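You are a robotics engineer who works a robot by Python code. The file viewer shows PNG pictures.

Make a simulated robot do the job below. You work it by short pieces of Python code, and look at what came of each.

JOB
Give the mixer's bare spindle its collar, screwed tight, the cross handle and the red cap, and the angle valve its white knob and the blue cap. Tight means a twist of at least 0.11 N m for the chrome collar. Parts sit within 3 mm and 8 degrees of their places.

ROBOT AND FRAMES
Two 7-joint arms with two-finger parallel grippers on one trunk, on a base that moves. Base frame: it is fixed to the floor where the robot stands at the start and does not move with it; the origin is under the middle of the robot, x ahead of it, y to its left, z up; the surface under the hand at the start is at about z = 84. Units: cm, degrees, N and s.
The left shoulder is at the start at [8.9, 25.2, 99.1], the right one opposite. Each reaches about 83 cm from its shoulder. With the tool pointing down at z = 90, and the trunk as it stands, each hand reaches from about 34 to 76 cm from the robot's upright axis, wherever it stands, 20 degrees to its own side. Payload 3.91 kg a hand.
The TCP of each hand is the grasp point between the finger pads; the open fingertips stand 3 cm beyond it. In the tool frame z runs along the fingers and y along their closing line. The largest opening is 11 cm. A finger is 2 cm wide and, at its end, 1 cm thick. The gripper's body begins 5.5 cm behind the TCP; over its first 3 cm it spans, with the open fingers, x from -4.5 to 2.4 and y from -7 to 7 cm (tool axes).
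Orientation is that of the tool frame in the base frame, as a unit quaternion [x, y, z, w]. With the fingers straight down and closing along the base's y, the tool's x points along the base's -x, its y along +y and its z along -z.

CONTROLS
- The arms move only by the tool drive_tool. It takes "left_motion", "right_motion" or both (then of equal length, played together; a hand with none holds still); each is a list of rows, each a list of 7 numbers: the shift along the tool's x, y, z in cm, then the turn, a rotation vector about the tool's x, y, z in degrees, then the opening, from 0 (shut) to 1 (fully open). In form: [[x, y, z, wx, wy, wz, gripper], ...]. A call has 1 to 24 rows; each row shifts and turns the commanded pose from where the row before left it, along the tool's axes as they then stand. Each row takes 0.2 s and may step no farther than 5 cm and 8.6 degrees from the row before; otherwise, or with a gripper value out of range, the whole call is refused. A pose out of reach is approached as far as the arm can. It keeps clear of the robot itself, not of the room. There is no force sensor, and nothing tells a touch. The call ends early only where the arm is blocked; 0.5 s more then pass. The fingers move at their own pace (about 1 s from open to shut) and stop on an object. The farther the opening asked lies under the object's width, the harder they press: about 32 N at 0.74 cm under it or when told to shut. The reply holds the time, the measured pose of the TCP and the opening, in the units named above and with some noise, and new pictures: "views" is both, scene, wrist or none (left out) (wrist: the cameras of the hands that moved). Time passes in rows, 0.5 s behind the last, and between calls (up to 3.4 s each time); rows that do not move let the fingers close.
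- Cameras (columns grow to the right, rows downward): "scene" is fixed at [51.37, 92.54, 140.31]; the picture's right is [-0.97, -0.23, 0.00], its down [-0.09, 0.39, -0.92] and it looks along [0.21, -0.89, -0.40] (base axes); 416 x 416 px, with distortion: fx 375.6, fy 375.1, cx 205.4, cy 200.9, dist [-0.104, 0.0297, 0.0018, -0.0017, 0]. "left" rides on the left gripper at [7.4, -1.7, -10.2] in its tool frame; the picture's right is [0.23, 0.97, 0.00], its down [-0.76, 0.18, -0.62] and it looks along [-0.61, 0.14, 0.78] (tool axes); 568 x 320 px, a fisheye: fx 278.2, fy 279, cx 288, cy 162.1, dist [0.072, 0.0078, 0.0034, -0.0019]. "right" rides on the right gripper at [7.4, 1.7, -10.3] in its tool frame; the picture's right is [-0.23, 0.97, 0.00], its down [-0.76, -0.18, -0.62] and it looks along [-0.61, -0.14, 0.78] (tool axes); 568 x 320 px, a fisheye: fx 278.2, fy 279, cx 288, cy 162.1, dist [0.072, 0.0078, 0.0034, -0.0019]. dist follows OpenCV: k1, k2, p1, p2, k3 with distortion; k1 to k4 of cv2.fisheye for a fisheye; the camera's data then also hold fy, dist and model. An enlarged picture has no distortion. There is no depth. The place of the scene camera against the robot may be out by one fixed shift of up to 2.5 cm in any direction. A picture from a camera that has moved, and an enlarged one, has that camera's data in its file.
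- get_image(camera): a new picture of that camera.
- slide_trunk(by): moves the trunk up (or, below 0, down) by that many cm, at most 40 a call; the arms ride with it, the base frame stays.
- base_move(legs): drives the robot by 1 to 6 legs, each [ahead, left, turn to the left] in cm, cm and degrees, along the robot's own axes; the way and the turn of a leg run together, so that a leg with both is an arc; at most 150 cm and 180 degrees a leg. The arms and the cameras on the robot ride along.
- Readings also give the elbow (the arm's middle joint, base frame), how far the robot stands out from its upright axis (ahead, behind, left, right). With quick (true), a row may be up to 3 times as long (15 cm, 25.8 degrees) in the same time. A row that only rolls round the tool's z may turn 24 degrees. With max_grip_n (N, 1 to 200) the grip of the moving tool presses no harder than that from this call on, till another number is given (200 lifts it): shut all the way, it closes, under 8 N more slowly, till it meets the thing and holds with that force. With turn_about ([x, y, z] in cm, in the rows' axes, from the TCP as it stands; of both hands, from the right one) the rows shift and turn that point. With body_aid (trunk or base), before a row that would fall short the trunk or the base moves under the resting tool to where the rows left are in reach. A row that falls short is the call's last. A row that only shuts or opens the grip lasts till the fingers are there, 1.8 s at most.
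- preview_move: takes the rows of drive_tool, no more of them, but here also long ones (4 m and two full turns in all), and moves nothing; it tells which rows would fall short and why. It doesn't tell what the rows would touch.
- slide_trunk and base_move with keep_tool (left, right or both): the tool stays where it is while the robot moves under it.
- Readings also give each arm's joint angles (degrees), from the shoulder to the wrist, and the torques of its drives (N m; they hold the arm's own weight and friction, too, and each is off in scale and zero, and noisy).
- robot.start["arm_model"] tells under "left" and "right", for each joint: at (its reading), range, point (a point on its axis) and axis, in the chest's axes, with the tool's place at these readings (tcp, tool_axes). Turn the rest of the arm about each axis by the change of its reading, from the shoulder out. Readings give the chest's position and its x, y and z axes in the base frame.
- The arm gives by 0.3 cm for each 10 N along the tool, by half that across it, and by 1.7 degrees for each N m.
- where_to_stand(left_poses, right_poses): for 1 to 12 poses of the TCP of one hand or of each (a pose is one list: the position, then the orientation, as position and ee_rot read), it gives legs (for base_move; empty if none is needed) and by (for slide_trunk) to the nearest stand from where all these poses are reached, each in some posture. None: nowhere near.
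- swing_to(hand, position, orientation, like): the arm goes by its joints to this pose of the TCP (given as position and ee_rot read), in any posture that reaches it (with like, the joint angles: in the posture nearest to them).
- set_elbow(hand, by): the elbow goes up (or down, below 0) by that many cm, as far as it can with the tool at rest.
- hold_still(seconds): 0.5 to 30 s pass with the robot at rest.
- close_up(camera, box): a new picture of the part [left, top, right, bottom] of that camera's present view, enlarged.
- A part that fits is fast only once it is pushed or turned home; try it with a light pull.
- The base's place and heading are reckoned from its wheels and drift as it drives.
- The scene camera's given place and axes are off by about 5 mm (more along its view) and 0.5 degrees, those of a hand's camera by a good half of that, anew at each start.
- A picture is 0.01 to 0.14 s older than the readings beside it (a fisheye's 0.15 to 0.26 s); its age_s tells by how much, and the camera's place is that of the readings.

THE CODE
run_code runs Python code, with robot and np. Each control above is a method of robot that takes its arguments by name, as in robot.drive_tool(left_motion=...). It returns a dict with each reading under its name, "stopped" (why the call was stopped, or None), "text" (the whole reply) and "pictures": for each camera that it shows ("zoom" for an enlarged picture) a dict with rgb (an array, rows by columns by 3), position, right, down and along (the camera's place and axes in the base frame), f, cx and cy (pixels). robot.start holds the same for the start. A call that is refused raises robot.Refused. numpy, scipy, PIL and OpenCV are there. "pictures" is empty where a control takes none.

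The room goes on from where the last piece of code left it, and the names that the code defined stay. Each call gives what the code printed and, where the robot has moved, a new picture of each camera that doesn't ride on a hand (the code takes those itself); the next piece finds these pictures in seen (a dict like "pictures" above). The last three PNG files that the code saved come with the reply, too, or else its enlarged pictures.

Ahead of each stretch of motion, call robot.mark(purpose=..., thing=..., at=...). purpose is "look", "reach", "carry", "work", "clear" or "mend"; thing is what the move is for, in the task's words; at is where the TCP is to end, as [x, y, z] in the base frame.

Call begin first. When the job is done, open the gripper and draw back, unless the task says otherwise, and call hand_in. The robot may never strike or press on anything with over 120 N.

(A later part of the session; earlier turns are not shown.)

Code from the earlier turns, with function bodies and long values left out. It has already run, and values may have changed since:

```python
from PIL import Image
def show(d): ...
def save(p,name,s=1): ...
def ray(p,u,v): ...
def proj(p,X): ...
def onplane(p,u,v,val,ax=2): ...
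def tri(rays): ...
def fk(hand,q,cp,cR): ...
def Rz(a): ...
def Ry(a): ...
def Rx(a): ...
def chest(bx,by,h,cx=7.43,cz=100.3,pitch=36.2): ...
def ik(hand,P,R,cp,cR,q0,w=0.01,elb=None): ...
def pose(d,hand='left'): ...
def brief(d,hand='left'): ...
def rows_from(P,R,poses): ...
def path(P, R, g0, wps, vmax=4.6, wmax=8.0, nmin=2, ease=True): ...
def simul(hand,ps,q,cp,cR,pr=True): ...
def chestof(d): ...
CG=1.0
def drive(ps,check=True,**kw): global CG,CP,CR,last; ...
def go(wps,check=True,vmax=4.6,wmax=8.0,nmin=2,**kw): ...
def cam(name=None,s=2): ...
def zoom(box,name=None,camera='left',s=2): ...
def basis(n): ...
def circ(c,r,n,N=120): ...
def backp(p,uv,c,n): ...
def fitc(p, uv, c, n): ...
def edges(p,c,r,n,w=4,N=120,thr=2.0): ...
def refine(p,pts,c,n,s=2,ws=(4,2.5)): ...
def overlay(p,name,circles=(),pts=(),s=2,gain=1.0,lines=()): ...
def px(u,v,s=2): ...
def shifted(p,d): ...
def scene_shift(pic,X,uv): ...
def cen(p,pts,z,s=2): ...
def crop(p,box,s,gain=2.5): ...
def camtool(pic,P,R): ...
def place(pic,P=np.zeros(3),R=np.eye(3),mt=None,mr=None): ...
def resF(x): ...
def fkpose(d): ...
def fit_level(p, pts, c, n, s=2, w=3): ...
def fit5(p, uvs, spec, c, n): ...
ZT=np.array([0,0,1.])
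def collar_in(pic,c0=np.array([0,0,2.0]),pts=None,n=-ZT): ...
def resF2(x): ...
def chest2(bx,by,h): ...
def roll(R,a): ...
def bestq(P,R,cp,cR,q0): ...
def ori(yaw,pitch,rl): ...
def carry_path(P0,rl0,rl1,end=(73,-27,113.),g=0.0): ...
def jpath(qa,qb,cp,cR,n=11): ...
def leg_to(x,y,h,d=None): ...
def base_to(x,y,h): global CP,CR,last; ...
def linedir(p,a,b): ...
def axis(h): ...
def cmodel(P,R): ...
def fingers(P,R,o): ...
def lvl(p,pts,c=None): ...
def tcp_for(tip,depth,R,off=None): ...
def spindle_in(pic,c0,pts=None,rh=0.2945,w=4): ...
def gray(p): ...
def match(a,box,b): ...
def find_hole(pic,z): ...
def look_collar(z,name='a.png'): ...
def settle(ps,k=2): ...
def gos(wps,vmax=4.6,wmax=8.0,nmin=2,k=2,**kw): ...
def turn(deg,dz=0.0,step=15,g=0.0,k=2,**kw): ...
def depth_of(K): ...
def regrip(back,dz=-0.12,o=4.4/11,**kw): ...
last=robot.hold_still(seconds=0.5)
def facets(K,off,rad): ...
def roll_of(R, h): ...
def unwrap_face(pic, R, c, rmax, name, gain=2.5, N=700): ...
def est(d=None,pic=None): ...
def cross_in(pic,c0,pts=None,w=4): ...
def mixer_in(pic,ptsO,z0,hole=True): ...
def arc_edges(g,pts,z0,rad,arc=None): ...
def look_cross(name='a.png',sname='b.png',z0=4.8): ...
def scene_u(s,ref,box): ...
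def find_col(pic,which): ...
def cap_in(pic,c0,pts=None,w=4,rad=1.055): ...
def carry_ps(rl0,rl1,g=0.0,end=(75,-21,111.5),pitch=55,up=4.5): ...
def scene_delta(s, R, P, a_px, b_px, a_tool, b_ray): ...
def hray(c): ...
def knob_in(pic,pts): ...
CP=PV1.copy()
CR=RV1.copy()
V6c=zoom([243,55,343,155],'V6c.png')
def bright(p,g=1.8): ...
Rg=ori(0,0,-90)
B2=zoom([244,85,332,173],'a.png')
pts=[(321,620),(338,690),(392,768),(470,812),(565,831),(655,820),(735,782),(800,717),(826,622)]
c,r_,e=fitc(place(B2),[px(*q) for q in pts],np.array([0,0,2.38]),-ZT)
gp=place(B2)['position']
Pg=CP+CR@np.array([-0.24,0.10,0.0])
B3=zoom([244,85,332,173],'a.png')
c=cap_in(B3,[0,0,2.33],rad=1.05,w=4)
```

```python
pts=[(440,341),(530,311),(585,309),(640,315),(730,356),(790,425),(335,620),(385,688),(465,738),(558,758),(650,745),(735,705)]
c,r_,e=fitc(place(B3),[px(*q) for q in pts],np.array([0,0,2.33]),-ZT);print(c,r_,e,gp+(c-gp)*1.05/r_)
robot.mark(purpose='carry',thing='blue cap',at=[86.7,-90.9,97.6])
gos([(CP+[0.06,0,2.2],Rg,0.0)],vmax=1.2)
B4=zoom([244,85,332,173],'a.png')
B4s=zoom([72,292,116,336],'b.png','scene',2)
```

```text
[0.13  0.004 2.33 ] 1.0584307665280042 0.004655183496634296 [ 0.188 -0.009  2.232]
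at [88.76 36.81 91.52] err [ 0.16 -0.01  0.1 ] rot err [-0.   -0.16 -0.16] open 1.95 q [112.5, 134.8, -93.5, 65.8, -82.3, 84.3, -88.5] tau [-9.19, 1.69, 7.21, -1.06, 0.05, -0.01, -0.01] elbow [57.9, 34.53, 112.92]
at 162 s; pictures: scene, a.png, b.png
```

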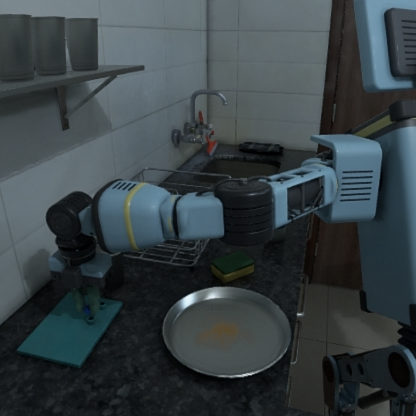

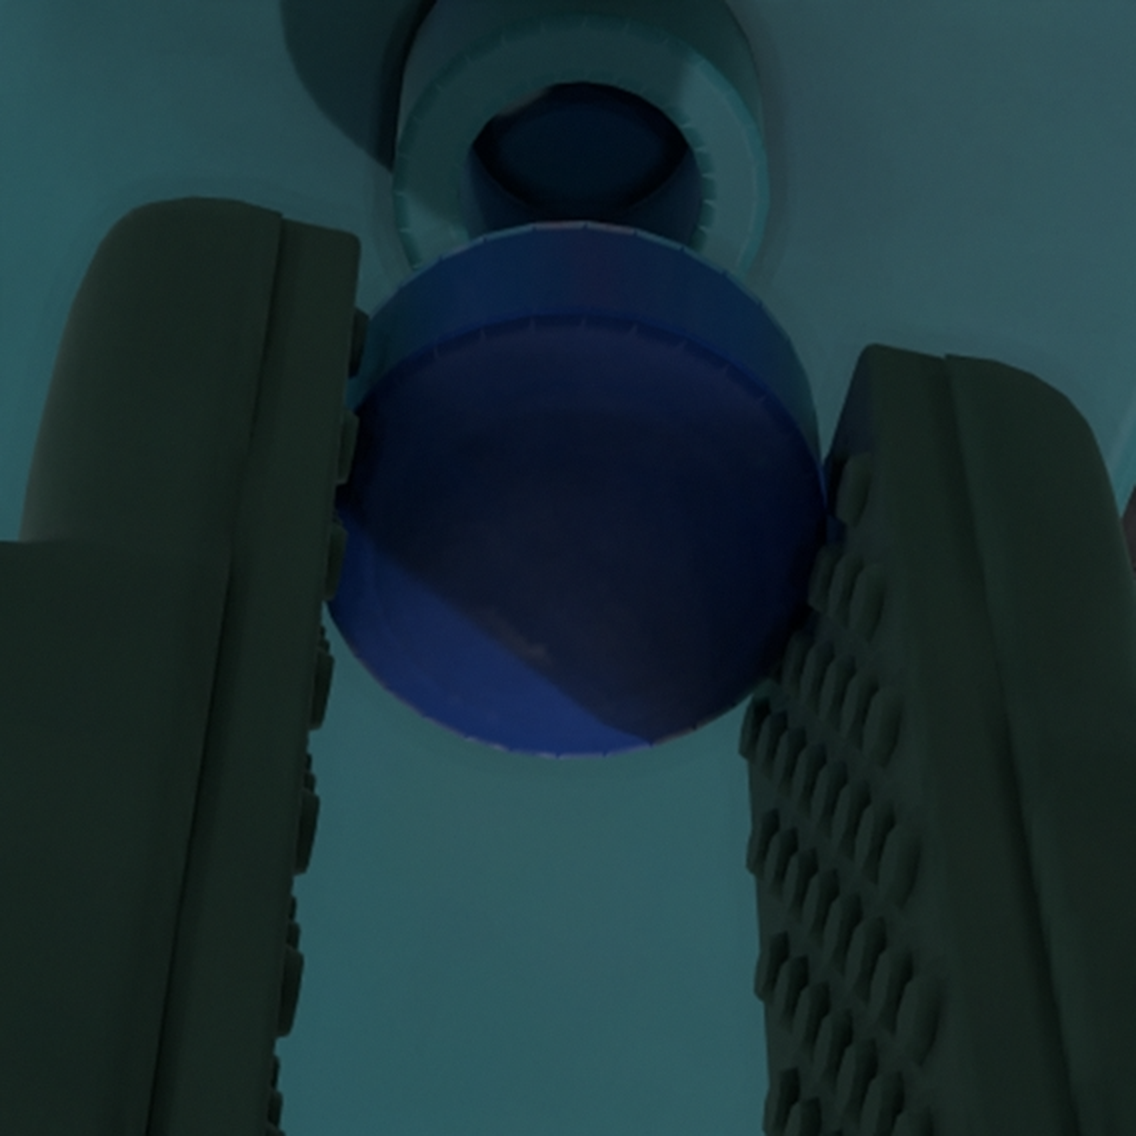

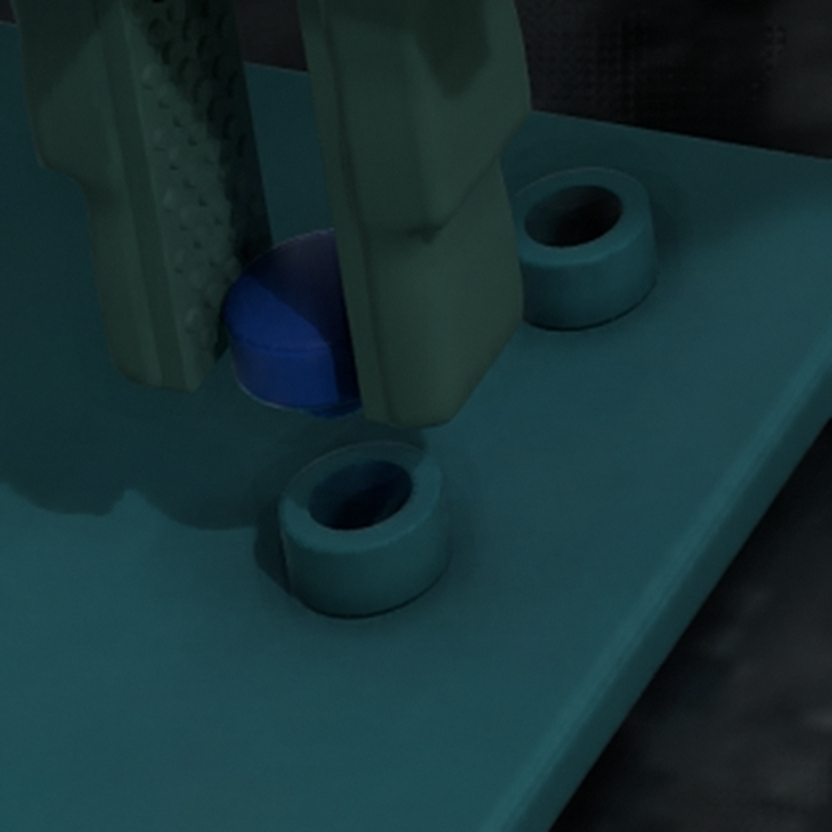

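```python
ps=carry_ps(-90,-160,end=(74.6,-22,111.5),up=4.0)
print(len(ps))
ok=drive(ps)
if ok and last['left_elbow'][2]>122:
    base_to(10.3,-58.5,-71.5)
    W0=cam('a.png')
    print(last['left_elbow'])
```

```text
17
at [ 74.5  -22.18 111.61] err [-0.1  -0.18  0.11] rot err [ 0.06  0.12 -0.1 ] open 1.95 q [20.8, 120.0, 18.4, 128.0, -115.0, 91.6, 85.5] tau [9.61, 11.05, 6.24, -3.4, -0.92, 0.15, -0.07] elbow [68.98, 10.14, 127.53]
None [10.89, -57.92, -71.9] [ 70.6  -85.29 111.5 ] [20.9, 119.9, 18.3, 128.1, -115.1, 91.6, 85.5] 1.95
[65.23, -52.9, 127.4]
at 170 s; pictures: scene, a.png
```

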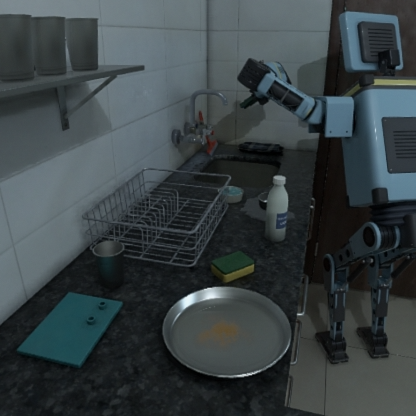

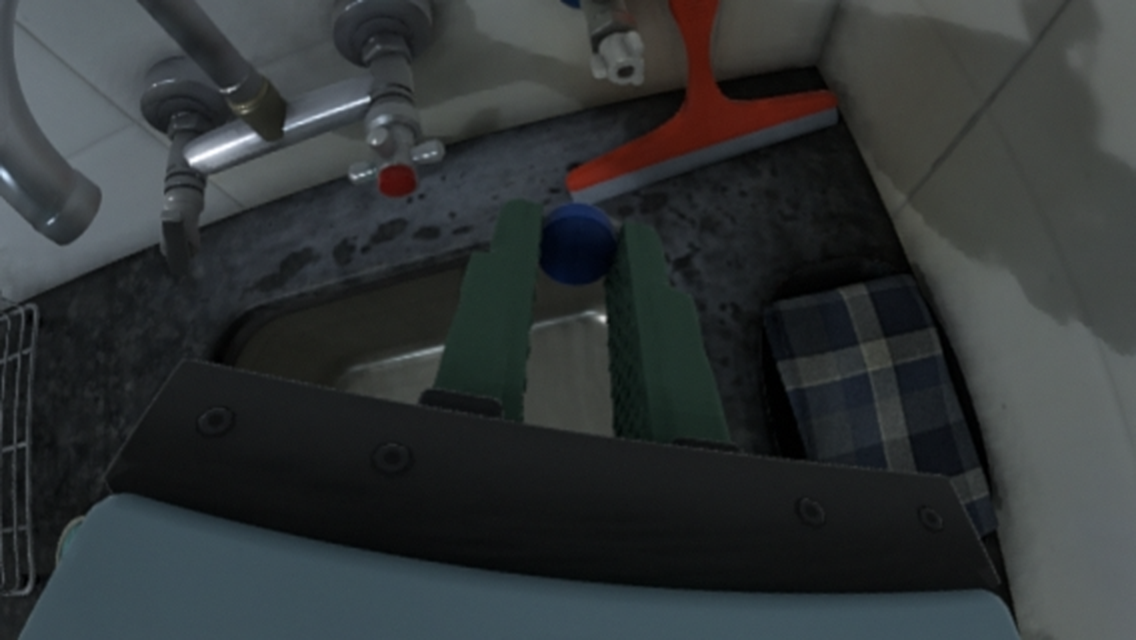

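```python
W0k=zoom([285,5,335,55],'a.png')
W0w=zoom([20,0,440,160],'b.png')
W0c=zoom([244,85,332,173],'c.png')
Pw=est(last,W0k);Rw=pose(last)[1]
print(Pw)
```

```text
[ 70.652 -85.296 111.472]
at 170 s; pictures: a.png, b.png, c.png
```

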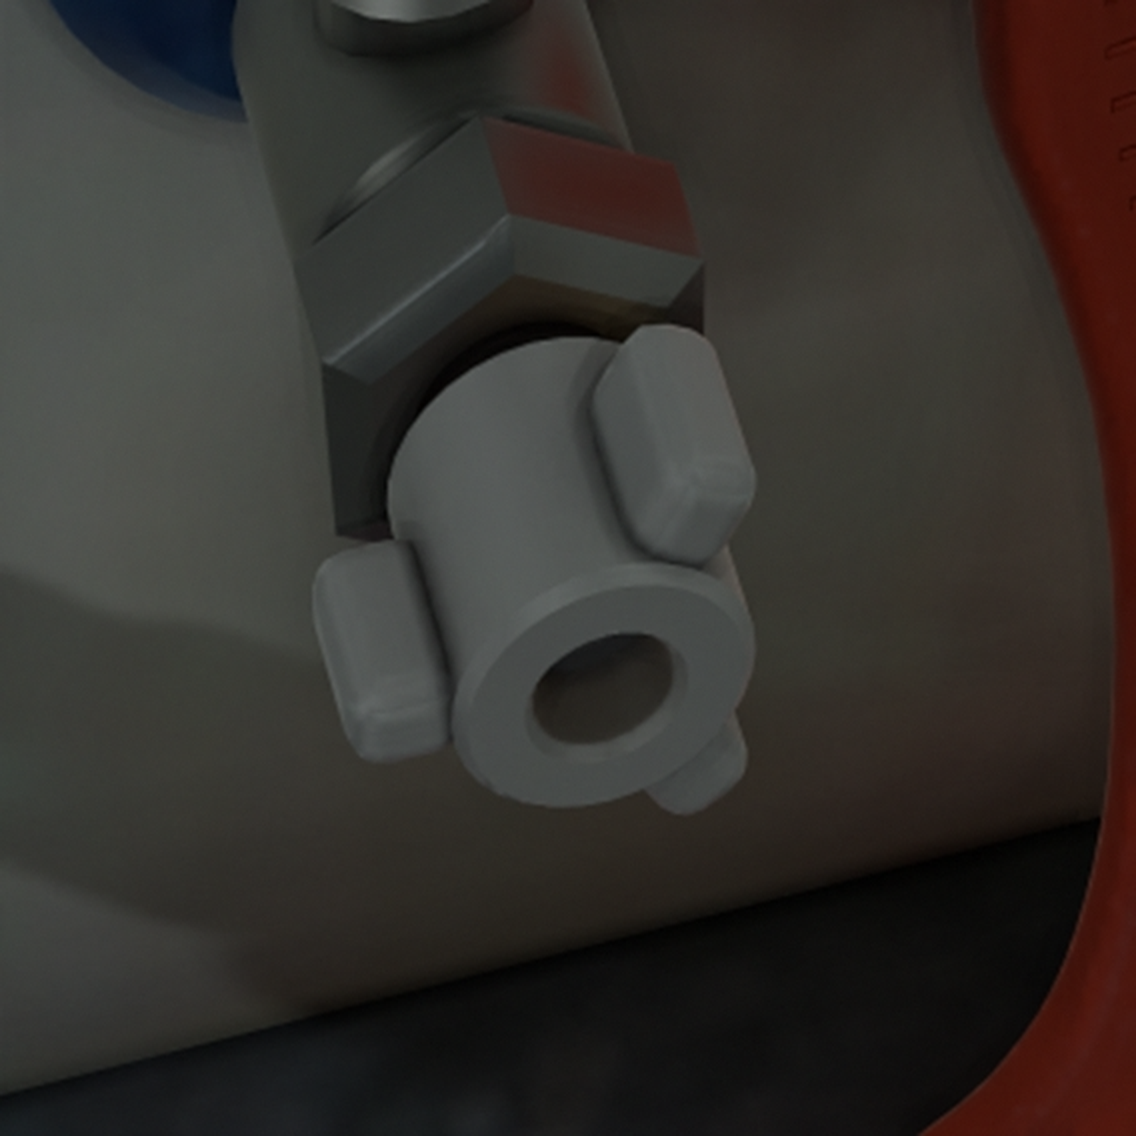

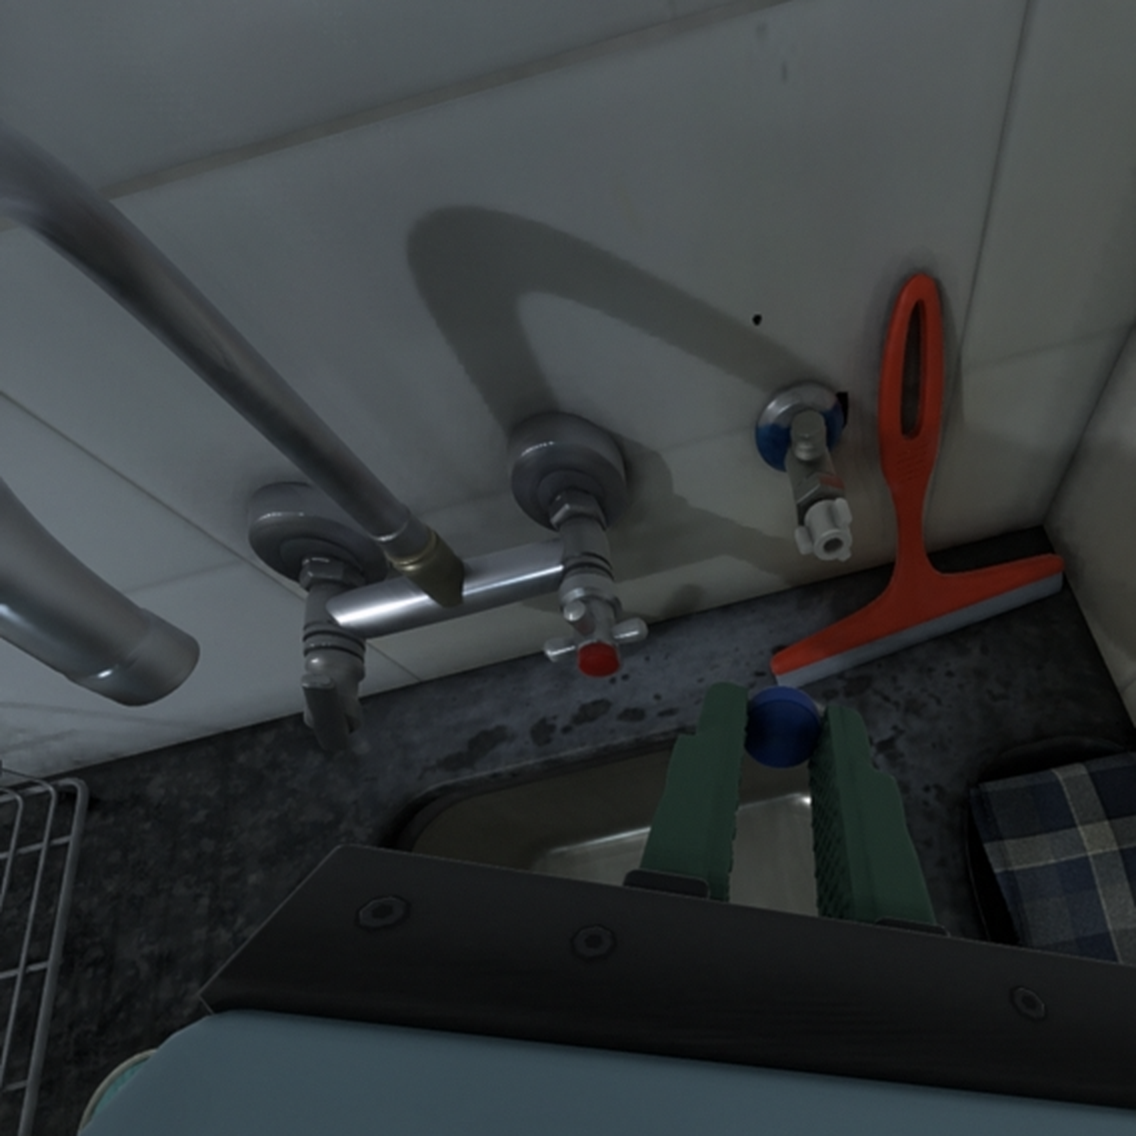

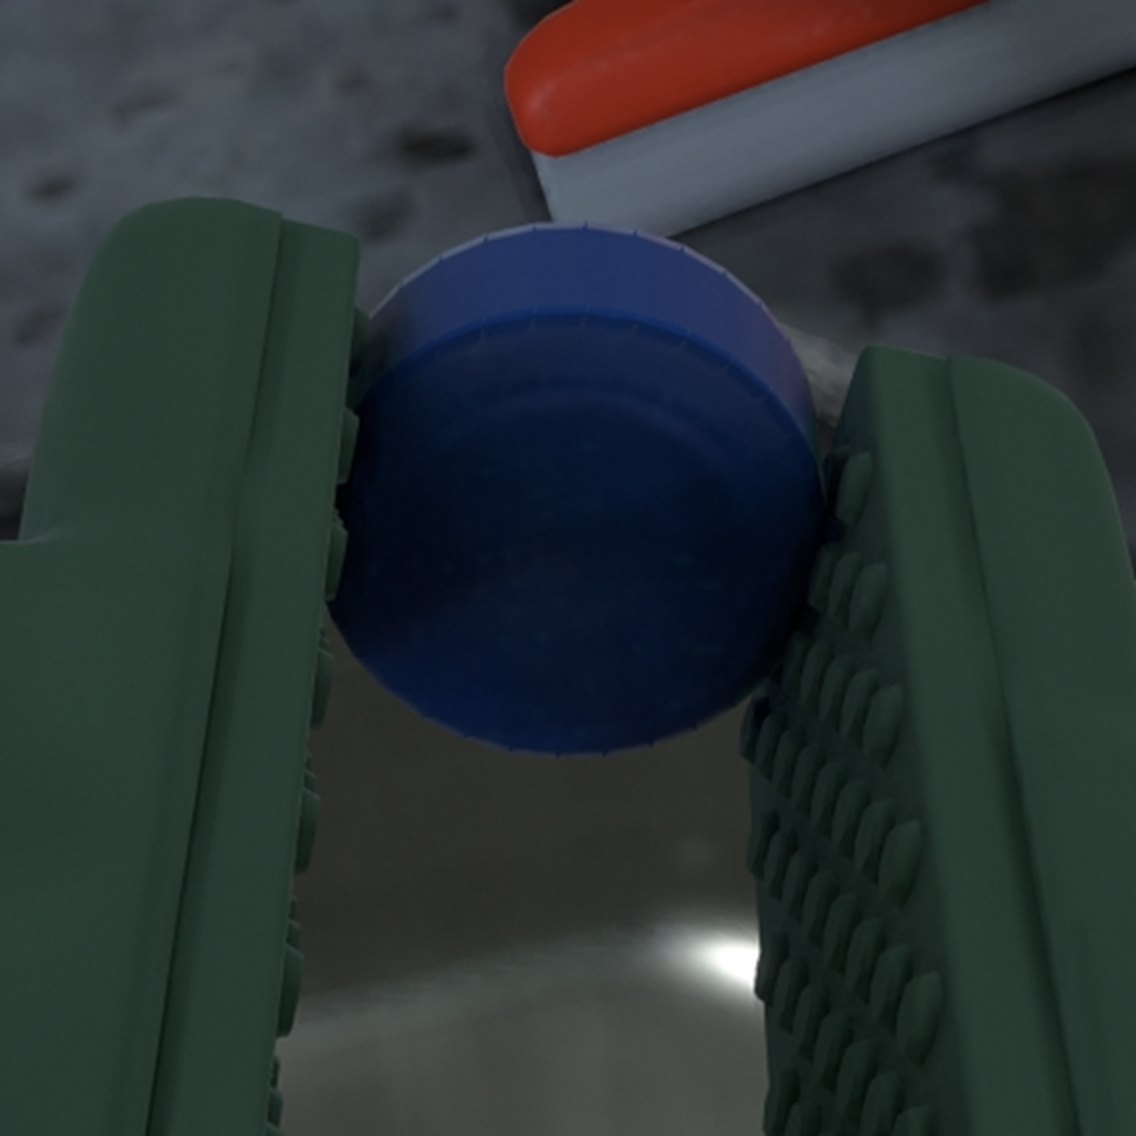

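```python
gw=place(W0w,Pw,Rw);gk=place(W0k,Pw,Rw)
print('heading',linedir(gw,px(100,763),px(1040,526))-90, linedir(gk,px(2,1096),px(1095,820))-90)
Xk=onplane(gk,*px(607,697),97.6);print('socket by height',Xk)
hd=linedir(gw,px(100,763),px(1040,526))-90
n=-axis(hd)
pts=[(470,715),(510,640),(580,596),(645,586),(720,615),(745,670),(715,742),(640,793),(560,806),(490,778)]
c,r_,e=fitc(gk,[px(*q) for q in pts],Xk,n);print(c,r_,e)
u=edges(gk,c,r_,n,2,thr=0.6);c,r_,e=fitc(gk,u,c,n);print(c,r_,e,len(u),gk['position']+(c-gk['position'])*1.05/r_)
overlay(gk,'a.png',[(c,r_,n),(c,0.612*r_/1.05,n)],gain=1.8)
# cap in the hand
gc=place(W0c)
ct,rt,et,ut=arc_edges(gc,[(440,341),(530,311),(585,309),(640,315),(730,356),(790,425),(335,620),(385,688),(465,738),(558,757),(650,744),(735,705)],2.33,1.05)
print('cap top',ct,rt,et,gp+(ct-gp)*1.05/rt)
cb_,rb,eb=fitc(gc,[px(*q) for q in [(370,317),(400,284),(440,256),(483,237),(533,225),(585,222),(637,229),(683,245),(725,270),(760,301),(790,338),(808,380),(818,430)]],np.array([0,0,3.08]),-ZT)
print('cap bottom',cb_,rb,eb,gp+(cb_-gp)*1.05/rb)
overlay(gc,'b.png',[(ct,rt,-ZT),(cb_,rb,-ZT)],gain=1.8)
```

```text
heading -4.862197737557167 -4.840363309727593
socket by height [ 88.433 -92.486  97.6  ]
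[ 88.433 -92.486  97.576] 1.0435157418136913 0.025208771729038126
[ 88.433 -92.48   97.583] 1.043478787753286 0.0034313760738649 107 [ 88.569 -92.525  97.421]
cap top [0.13  0.003 2.33 ] 1.0484864736859711 0.00458359728778901 [0.119 0.006 2.348]
cap bottom [0.15  0.005 3.08 ] 1.0427646218485092 0.0016309808918271163 [0.1   0.017 3.171]
at 170 s; pictures: a.png, b.png
```

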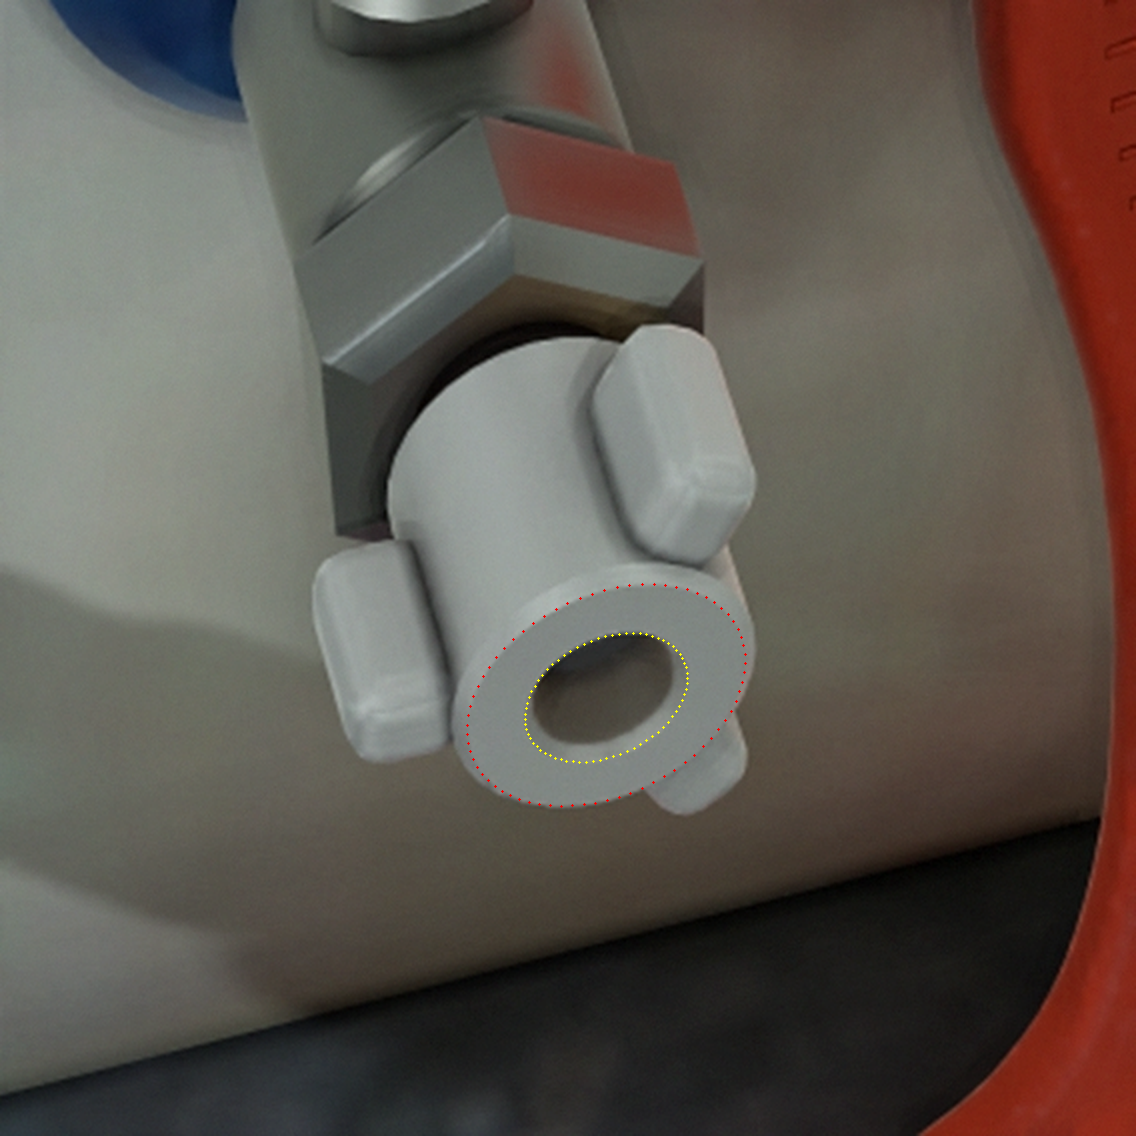

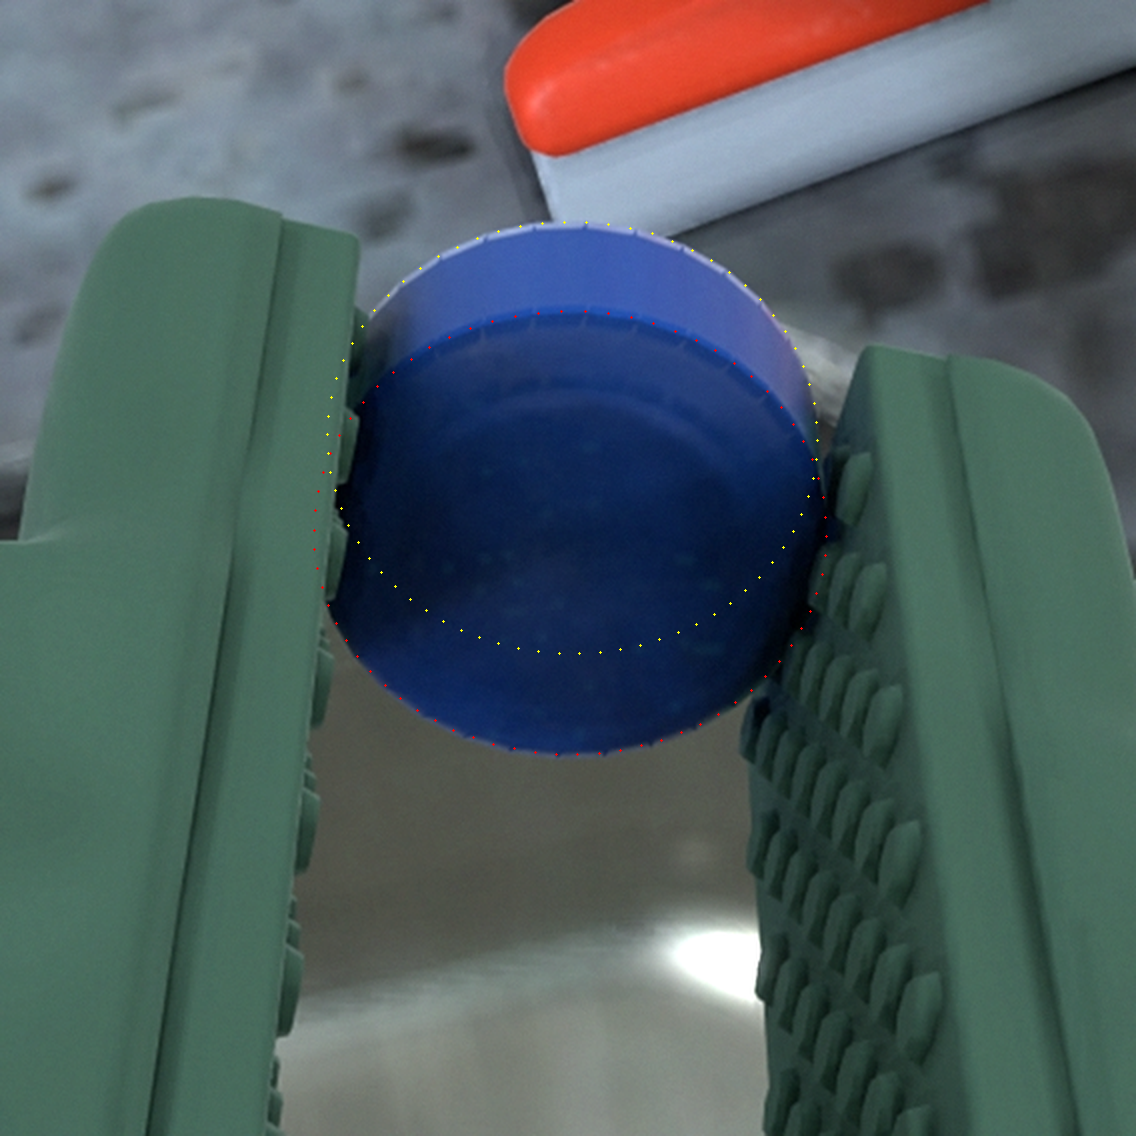

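```python
HD=-4.85;AX=axis(HD)
SK=np.array([88.46,-92.49,97.57]);CT=np.array([0.125,0.005,0.0])
Rb=ori(HD,90,-176)
Pso=SK-AX*6.3-Rb@CT
robot.mark(purpose='carry',thing='blue cap to the white knob',at=list(SK-AX*3.1-Rb@CT))
ps=settle(path(CP,CR,CG,[(np.array([74.5,-89.8,102.8]),ori(-8,77,-170),0.0),(Pso-2.5*AX+[0,0,0.3],ori(HD,89,-176),0.0),(Pso,Rb,0.0)]))
print(len(ps),Pso)
drive(ps)
W1c=zoom([238,55,338,155],'a.png')
W1s=zoom([201,122,221,142],'b.png','scene',2.6)
```

```text
9 [ 82.184 -91.944  97.446]
at [ 82.27 -91.91  97.53] err [0.086 0.034 0.084] rot err [ 0.05 -0.15 -0.18] open 1.95 q [-29.1, 133.7, 17.2, 102.7, -154.2, 96.7, 136.2] tau [16.92, 5.26, 5.03, -2.49, -0.58, 0.68, -0.07] elbow [65.9, -69.74, 120.74]
at 172 s; pictures: scene, a.png, b.png
```

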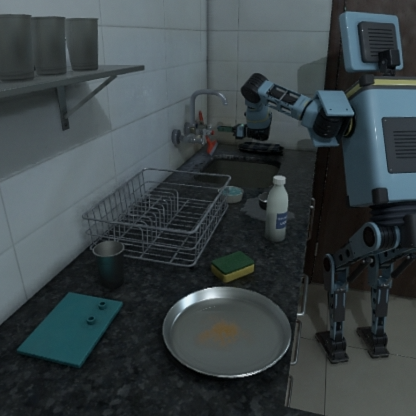

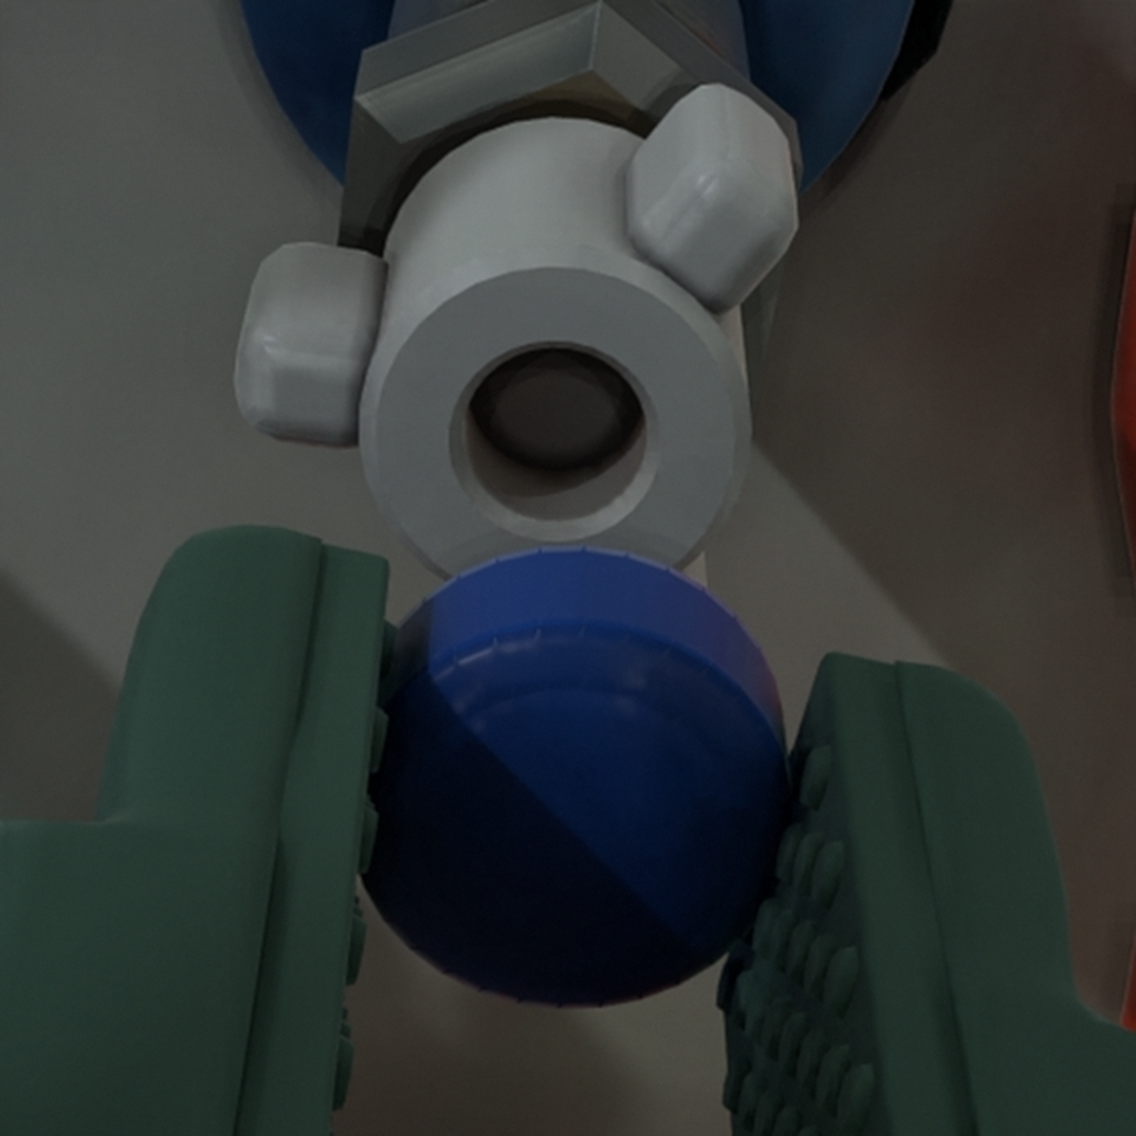

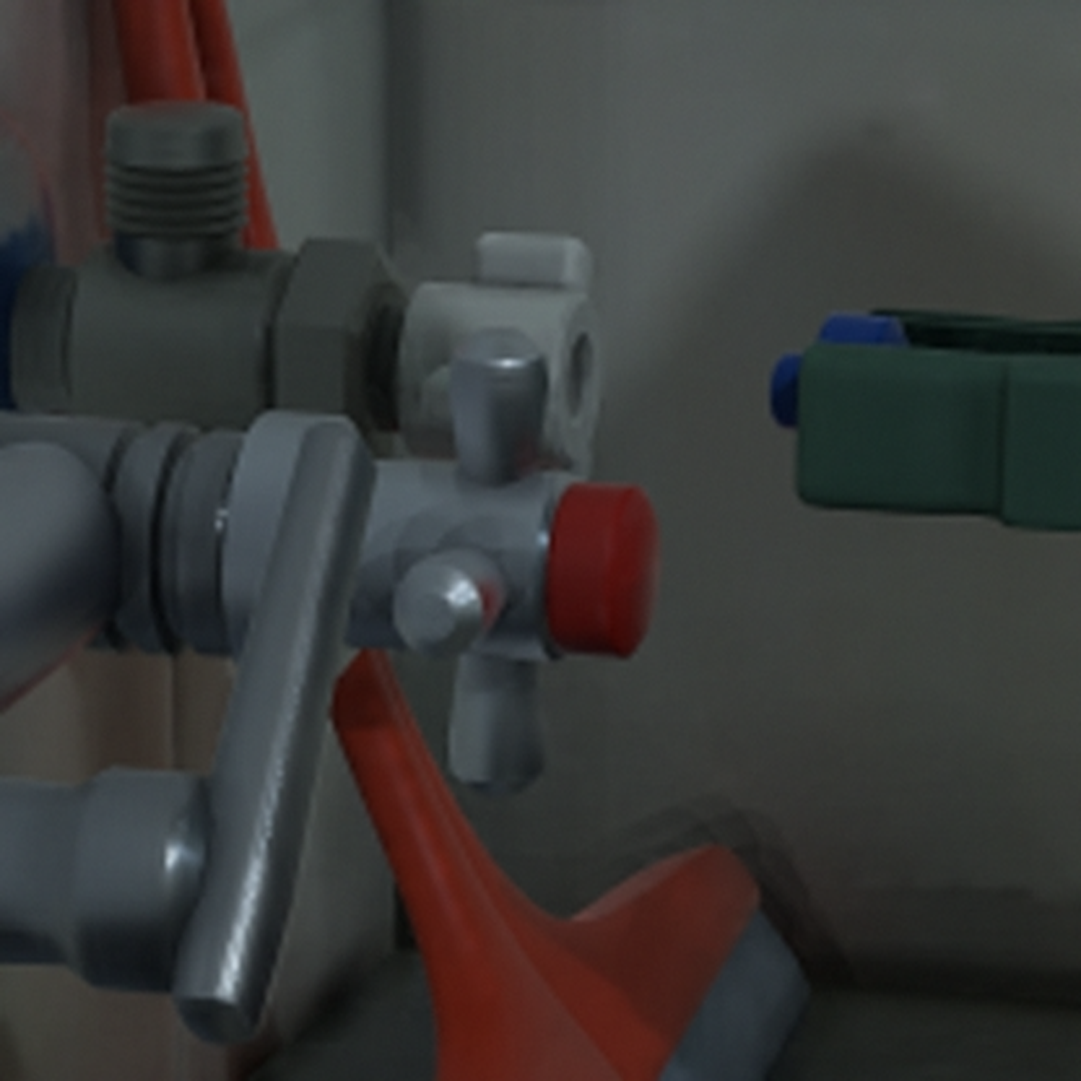

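```python
g=place(W1c)
pts=[(376,430),(420,322),(480,281),(555,268),(630,284),(700,335),(734,430),(715,515),(405,523)]
(c5,n5,e5),(c3,n3,e3)=cross_in(W1c,[0.1,0,6.3],pts=[px(*q) for q in pts] if False else pts)
print(c5,n5,e5,c3,n3,e3)
c,r_,e=fitc(g,[px(*q) for q in pts],np.array([0,0,6.3]),-ZT)
u1=edges(g,c,r_,-ZT,2,N=240,thr=0.8);X=backp(g,u1,c,-ZT)-c;u1=u1[X[:,0]>-0.6]
c,r_,e=fitc(g,u1,c,-ZT);print('outer',c,r_,e,gp+(c-gp)*1.05/r_)
overlay(g,'a.png',[(c,r_,-ZT),(c,0.612*r_/1.05,-ZT),(np.array([0.125,0.005,2.35]),1.05,-ZT)],gain=1.8)
# for reference: the same fit on the picture with the knob in the hand
g6=place(V6c);c6,r6,e6=fitc(g6,[px(*q) for q in [(822,960),(760,835),(590,775),(430,840),(358,990),(420,1120),(770,1090)]],np.array([0,0,1.22]),-ZT)
u6=edges(g6,c6,r6,-ZT,3,N=240,thr=0.8);print('in hand',fitc(g6,u6,c6,-ZT))
Ws=zoom([207,125,219,137],'b.png','scene',2.6)
Image.fromarray(bright(Ws,2.2)).resize((1081,1081),Image.LANCZOS).save('b.png')
```

```text
[ 0.13  -0.105  6.548] [ 0.019 -0.009 -1.   ] 0.004457681219105503 [ 0.12  -0.102  6.573] [ 0.008 -0.005 -1.   ] 0.0013515394830976302
outer [ 0.241 -0.128  6.3  ] 1.0335679221021001 0.001939341546364215 [ 0.128 -0.104  6.559]
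in hand (array([0.074, 0.367, 1.22 ]), np.float64(1.0495705047953618), 0.001663649952303059)
at 172 s; pictures: a.png, b.png
```

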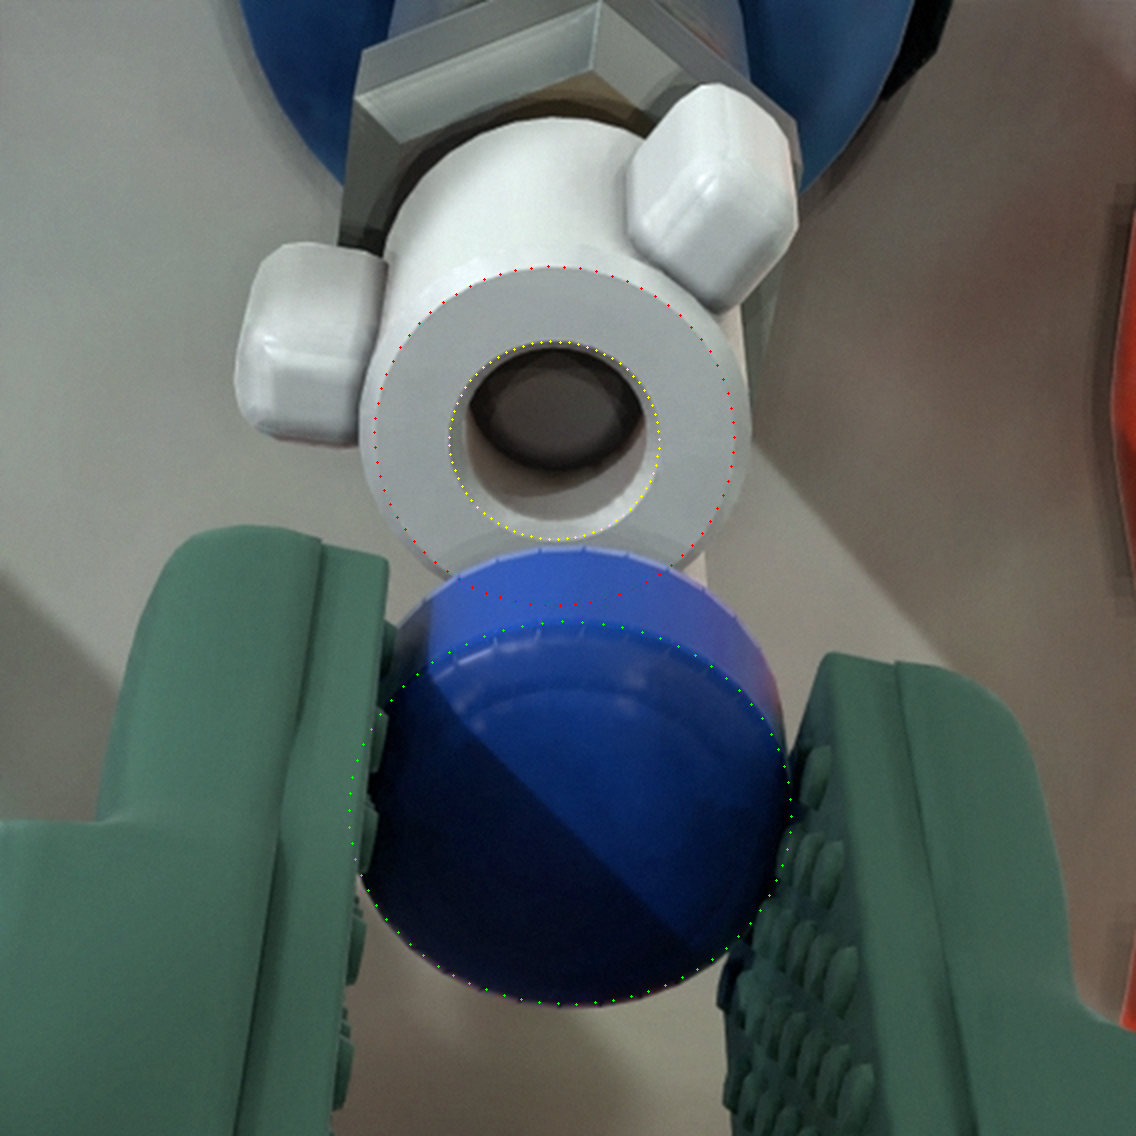

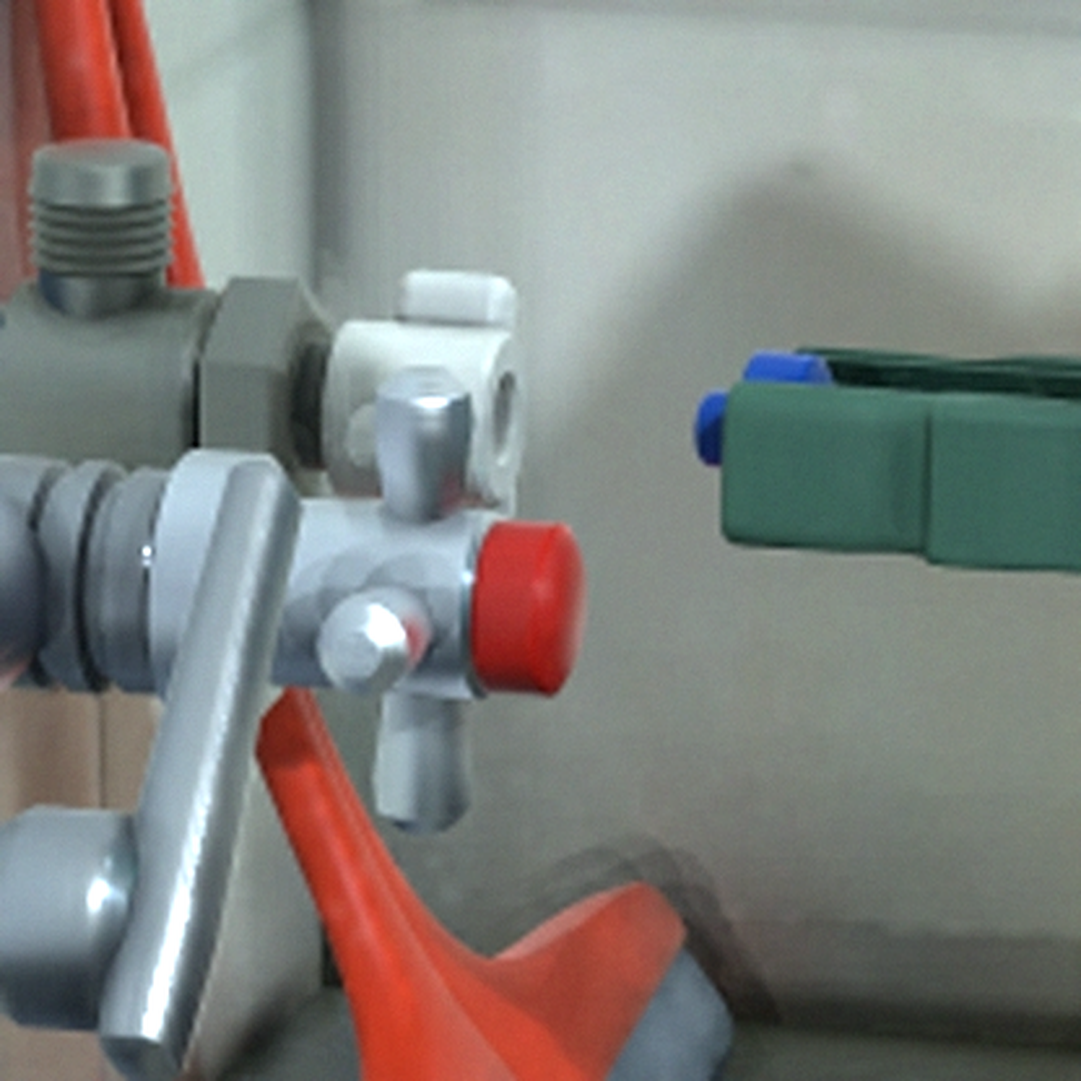

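```python
Pal=CP+CR@np.array([0,-0.11,2.45])
gos([(Pal,Rb,0.0)],vmax=1.2)
W2c=zoom([238,55,338,155],'a.png')
W2s=zoom([201,122,221,142],None,'scene',2.6)
Image.fromarray(bright(W2s,2.2)).resize((1081,1081),Image.LANCZOS).save('b.png')
g=place(W2c);c0=np.array([0.125,0.005,4.11])
u1=edges(g,c0,1.05,-ZT,6,N=240,thr=0.8);X=backp(g,u1,c0,-ZT)-c0;u1=u1[X[:,0]>0.25]
c,r_,e=fitc(g,u1,c0,-ZT);print('outer',c,r_,e,gp+(c-gp)*1.05/r_,len(u1))
overlay(g,'c.png',[(c0,1.05,-ZT),(c0,0.612,-ZT),(np.array([0.125,0.005,2.35]),1.05,-ZT)],gain=1.8)
```

```text
at [ 84.58 -92.02  97.51] err [-0.054  0.021  0.057] rot err [ 0.06  0.01 -0.02] open 1.95 q [-29.4, 132.7, 16.4, 98.5, -155.3, 92.5, 135.1] tau [15.84, 6.8, 4.87, -3.34, -0.65, 0.63, -0.04] elbow [66.25, -69.25, 120.17]
outer [0.109 0.026 4.11 ] 1.0568059479258498 0.017818514188032708 [0.156 0.015 4.019] 80
at 174 s; pictures: scene, a.png, b.png, c.png
```

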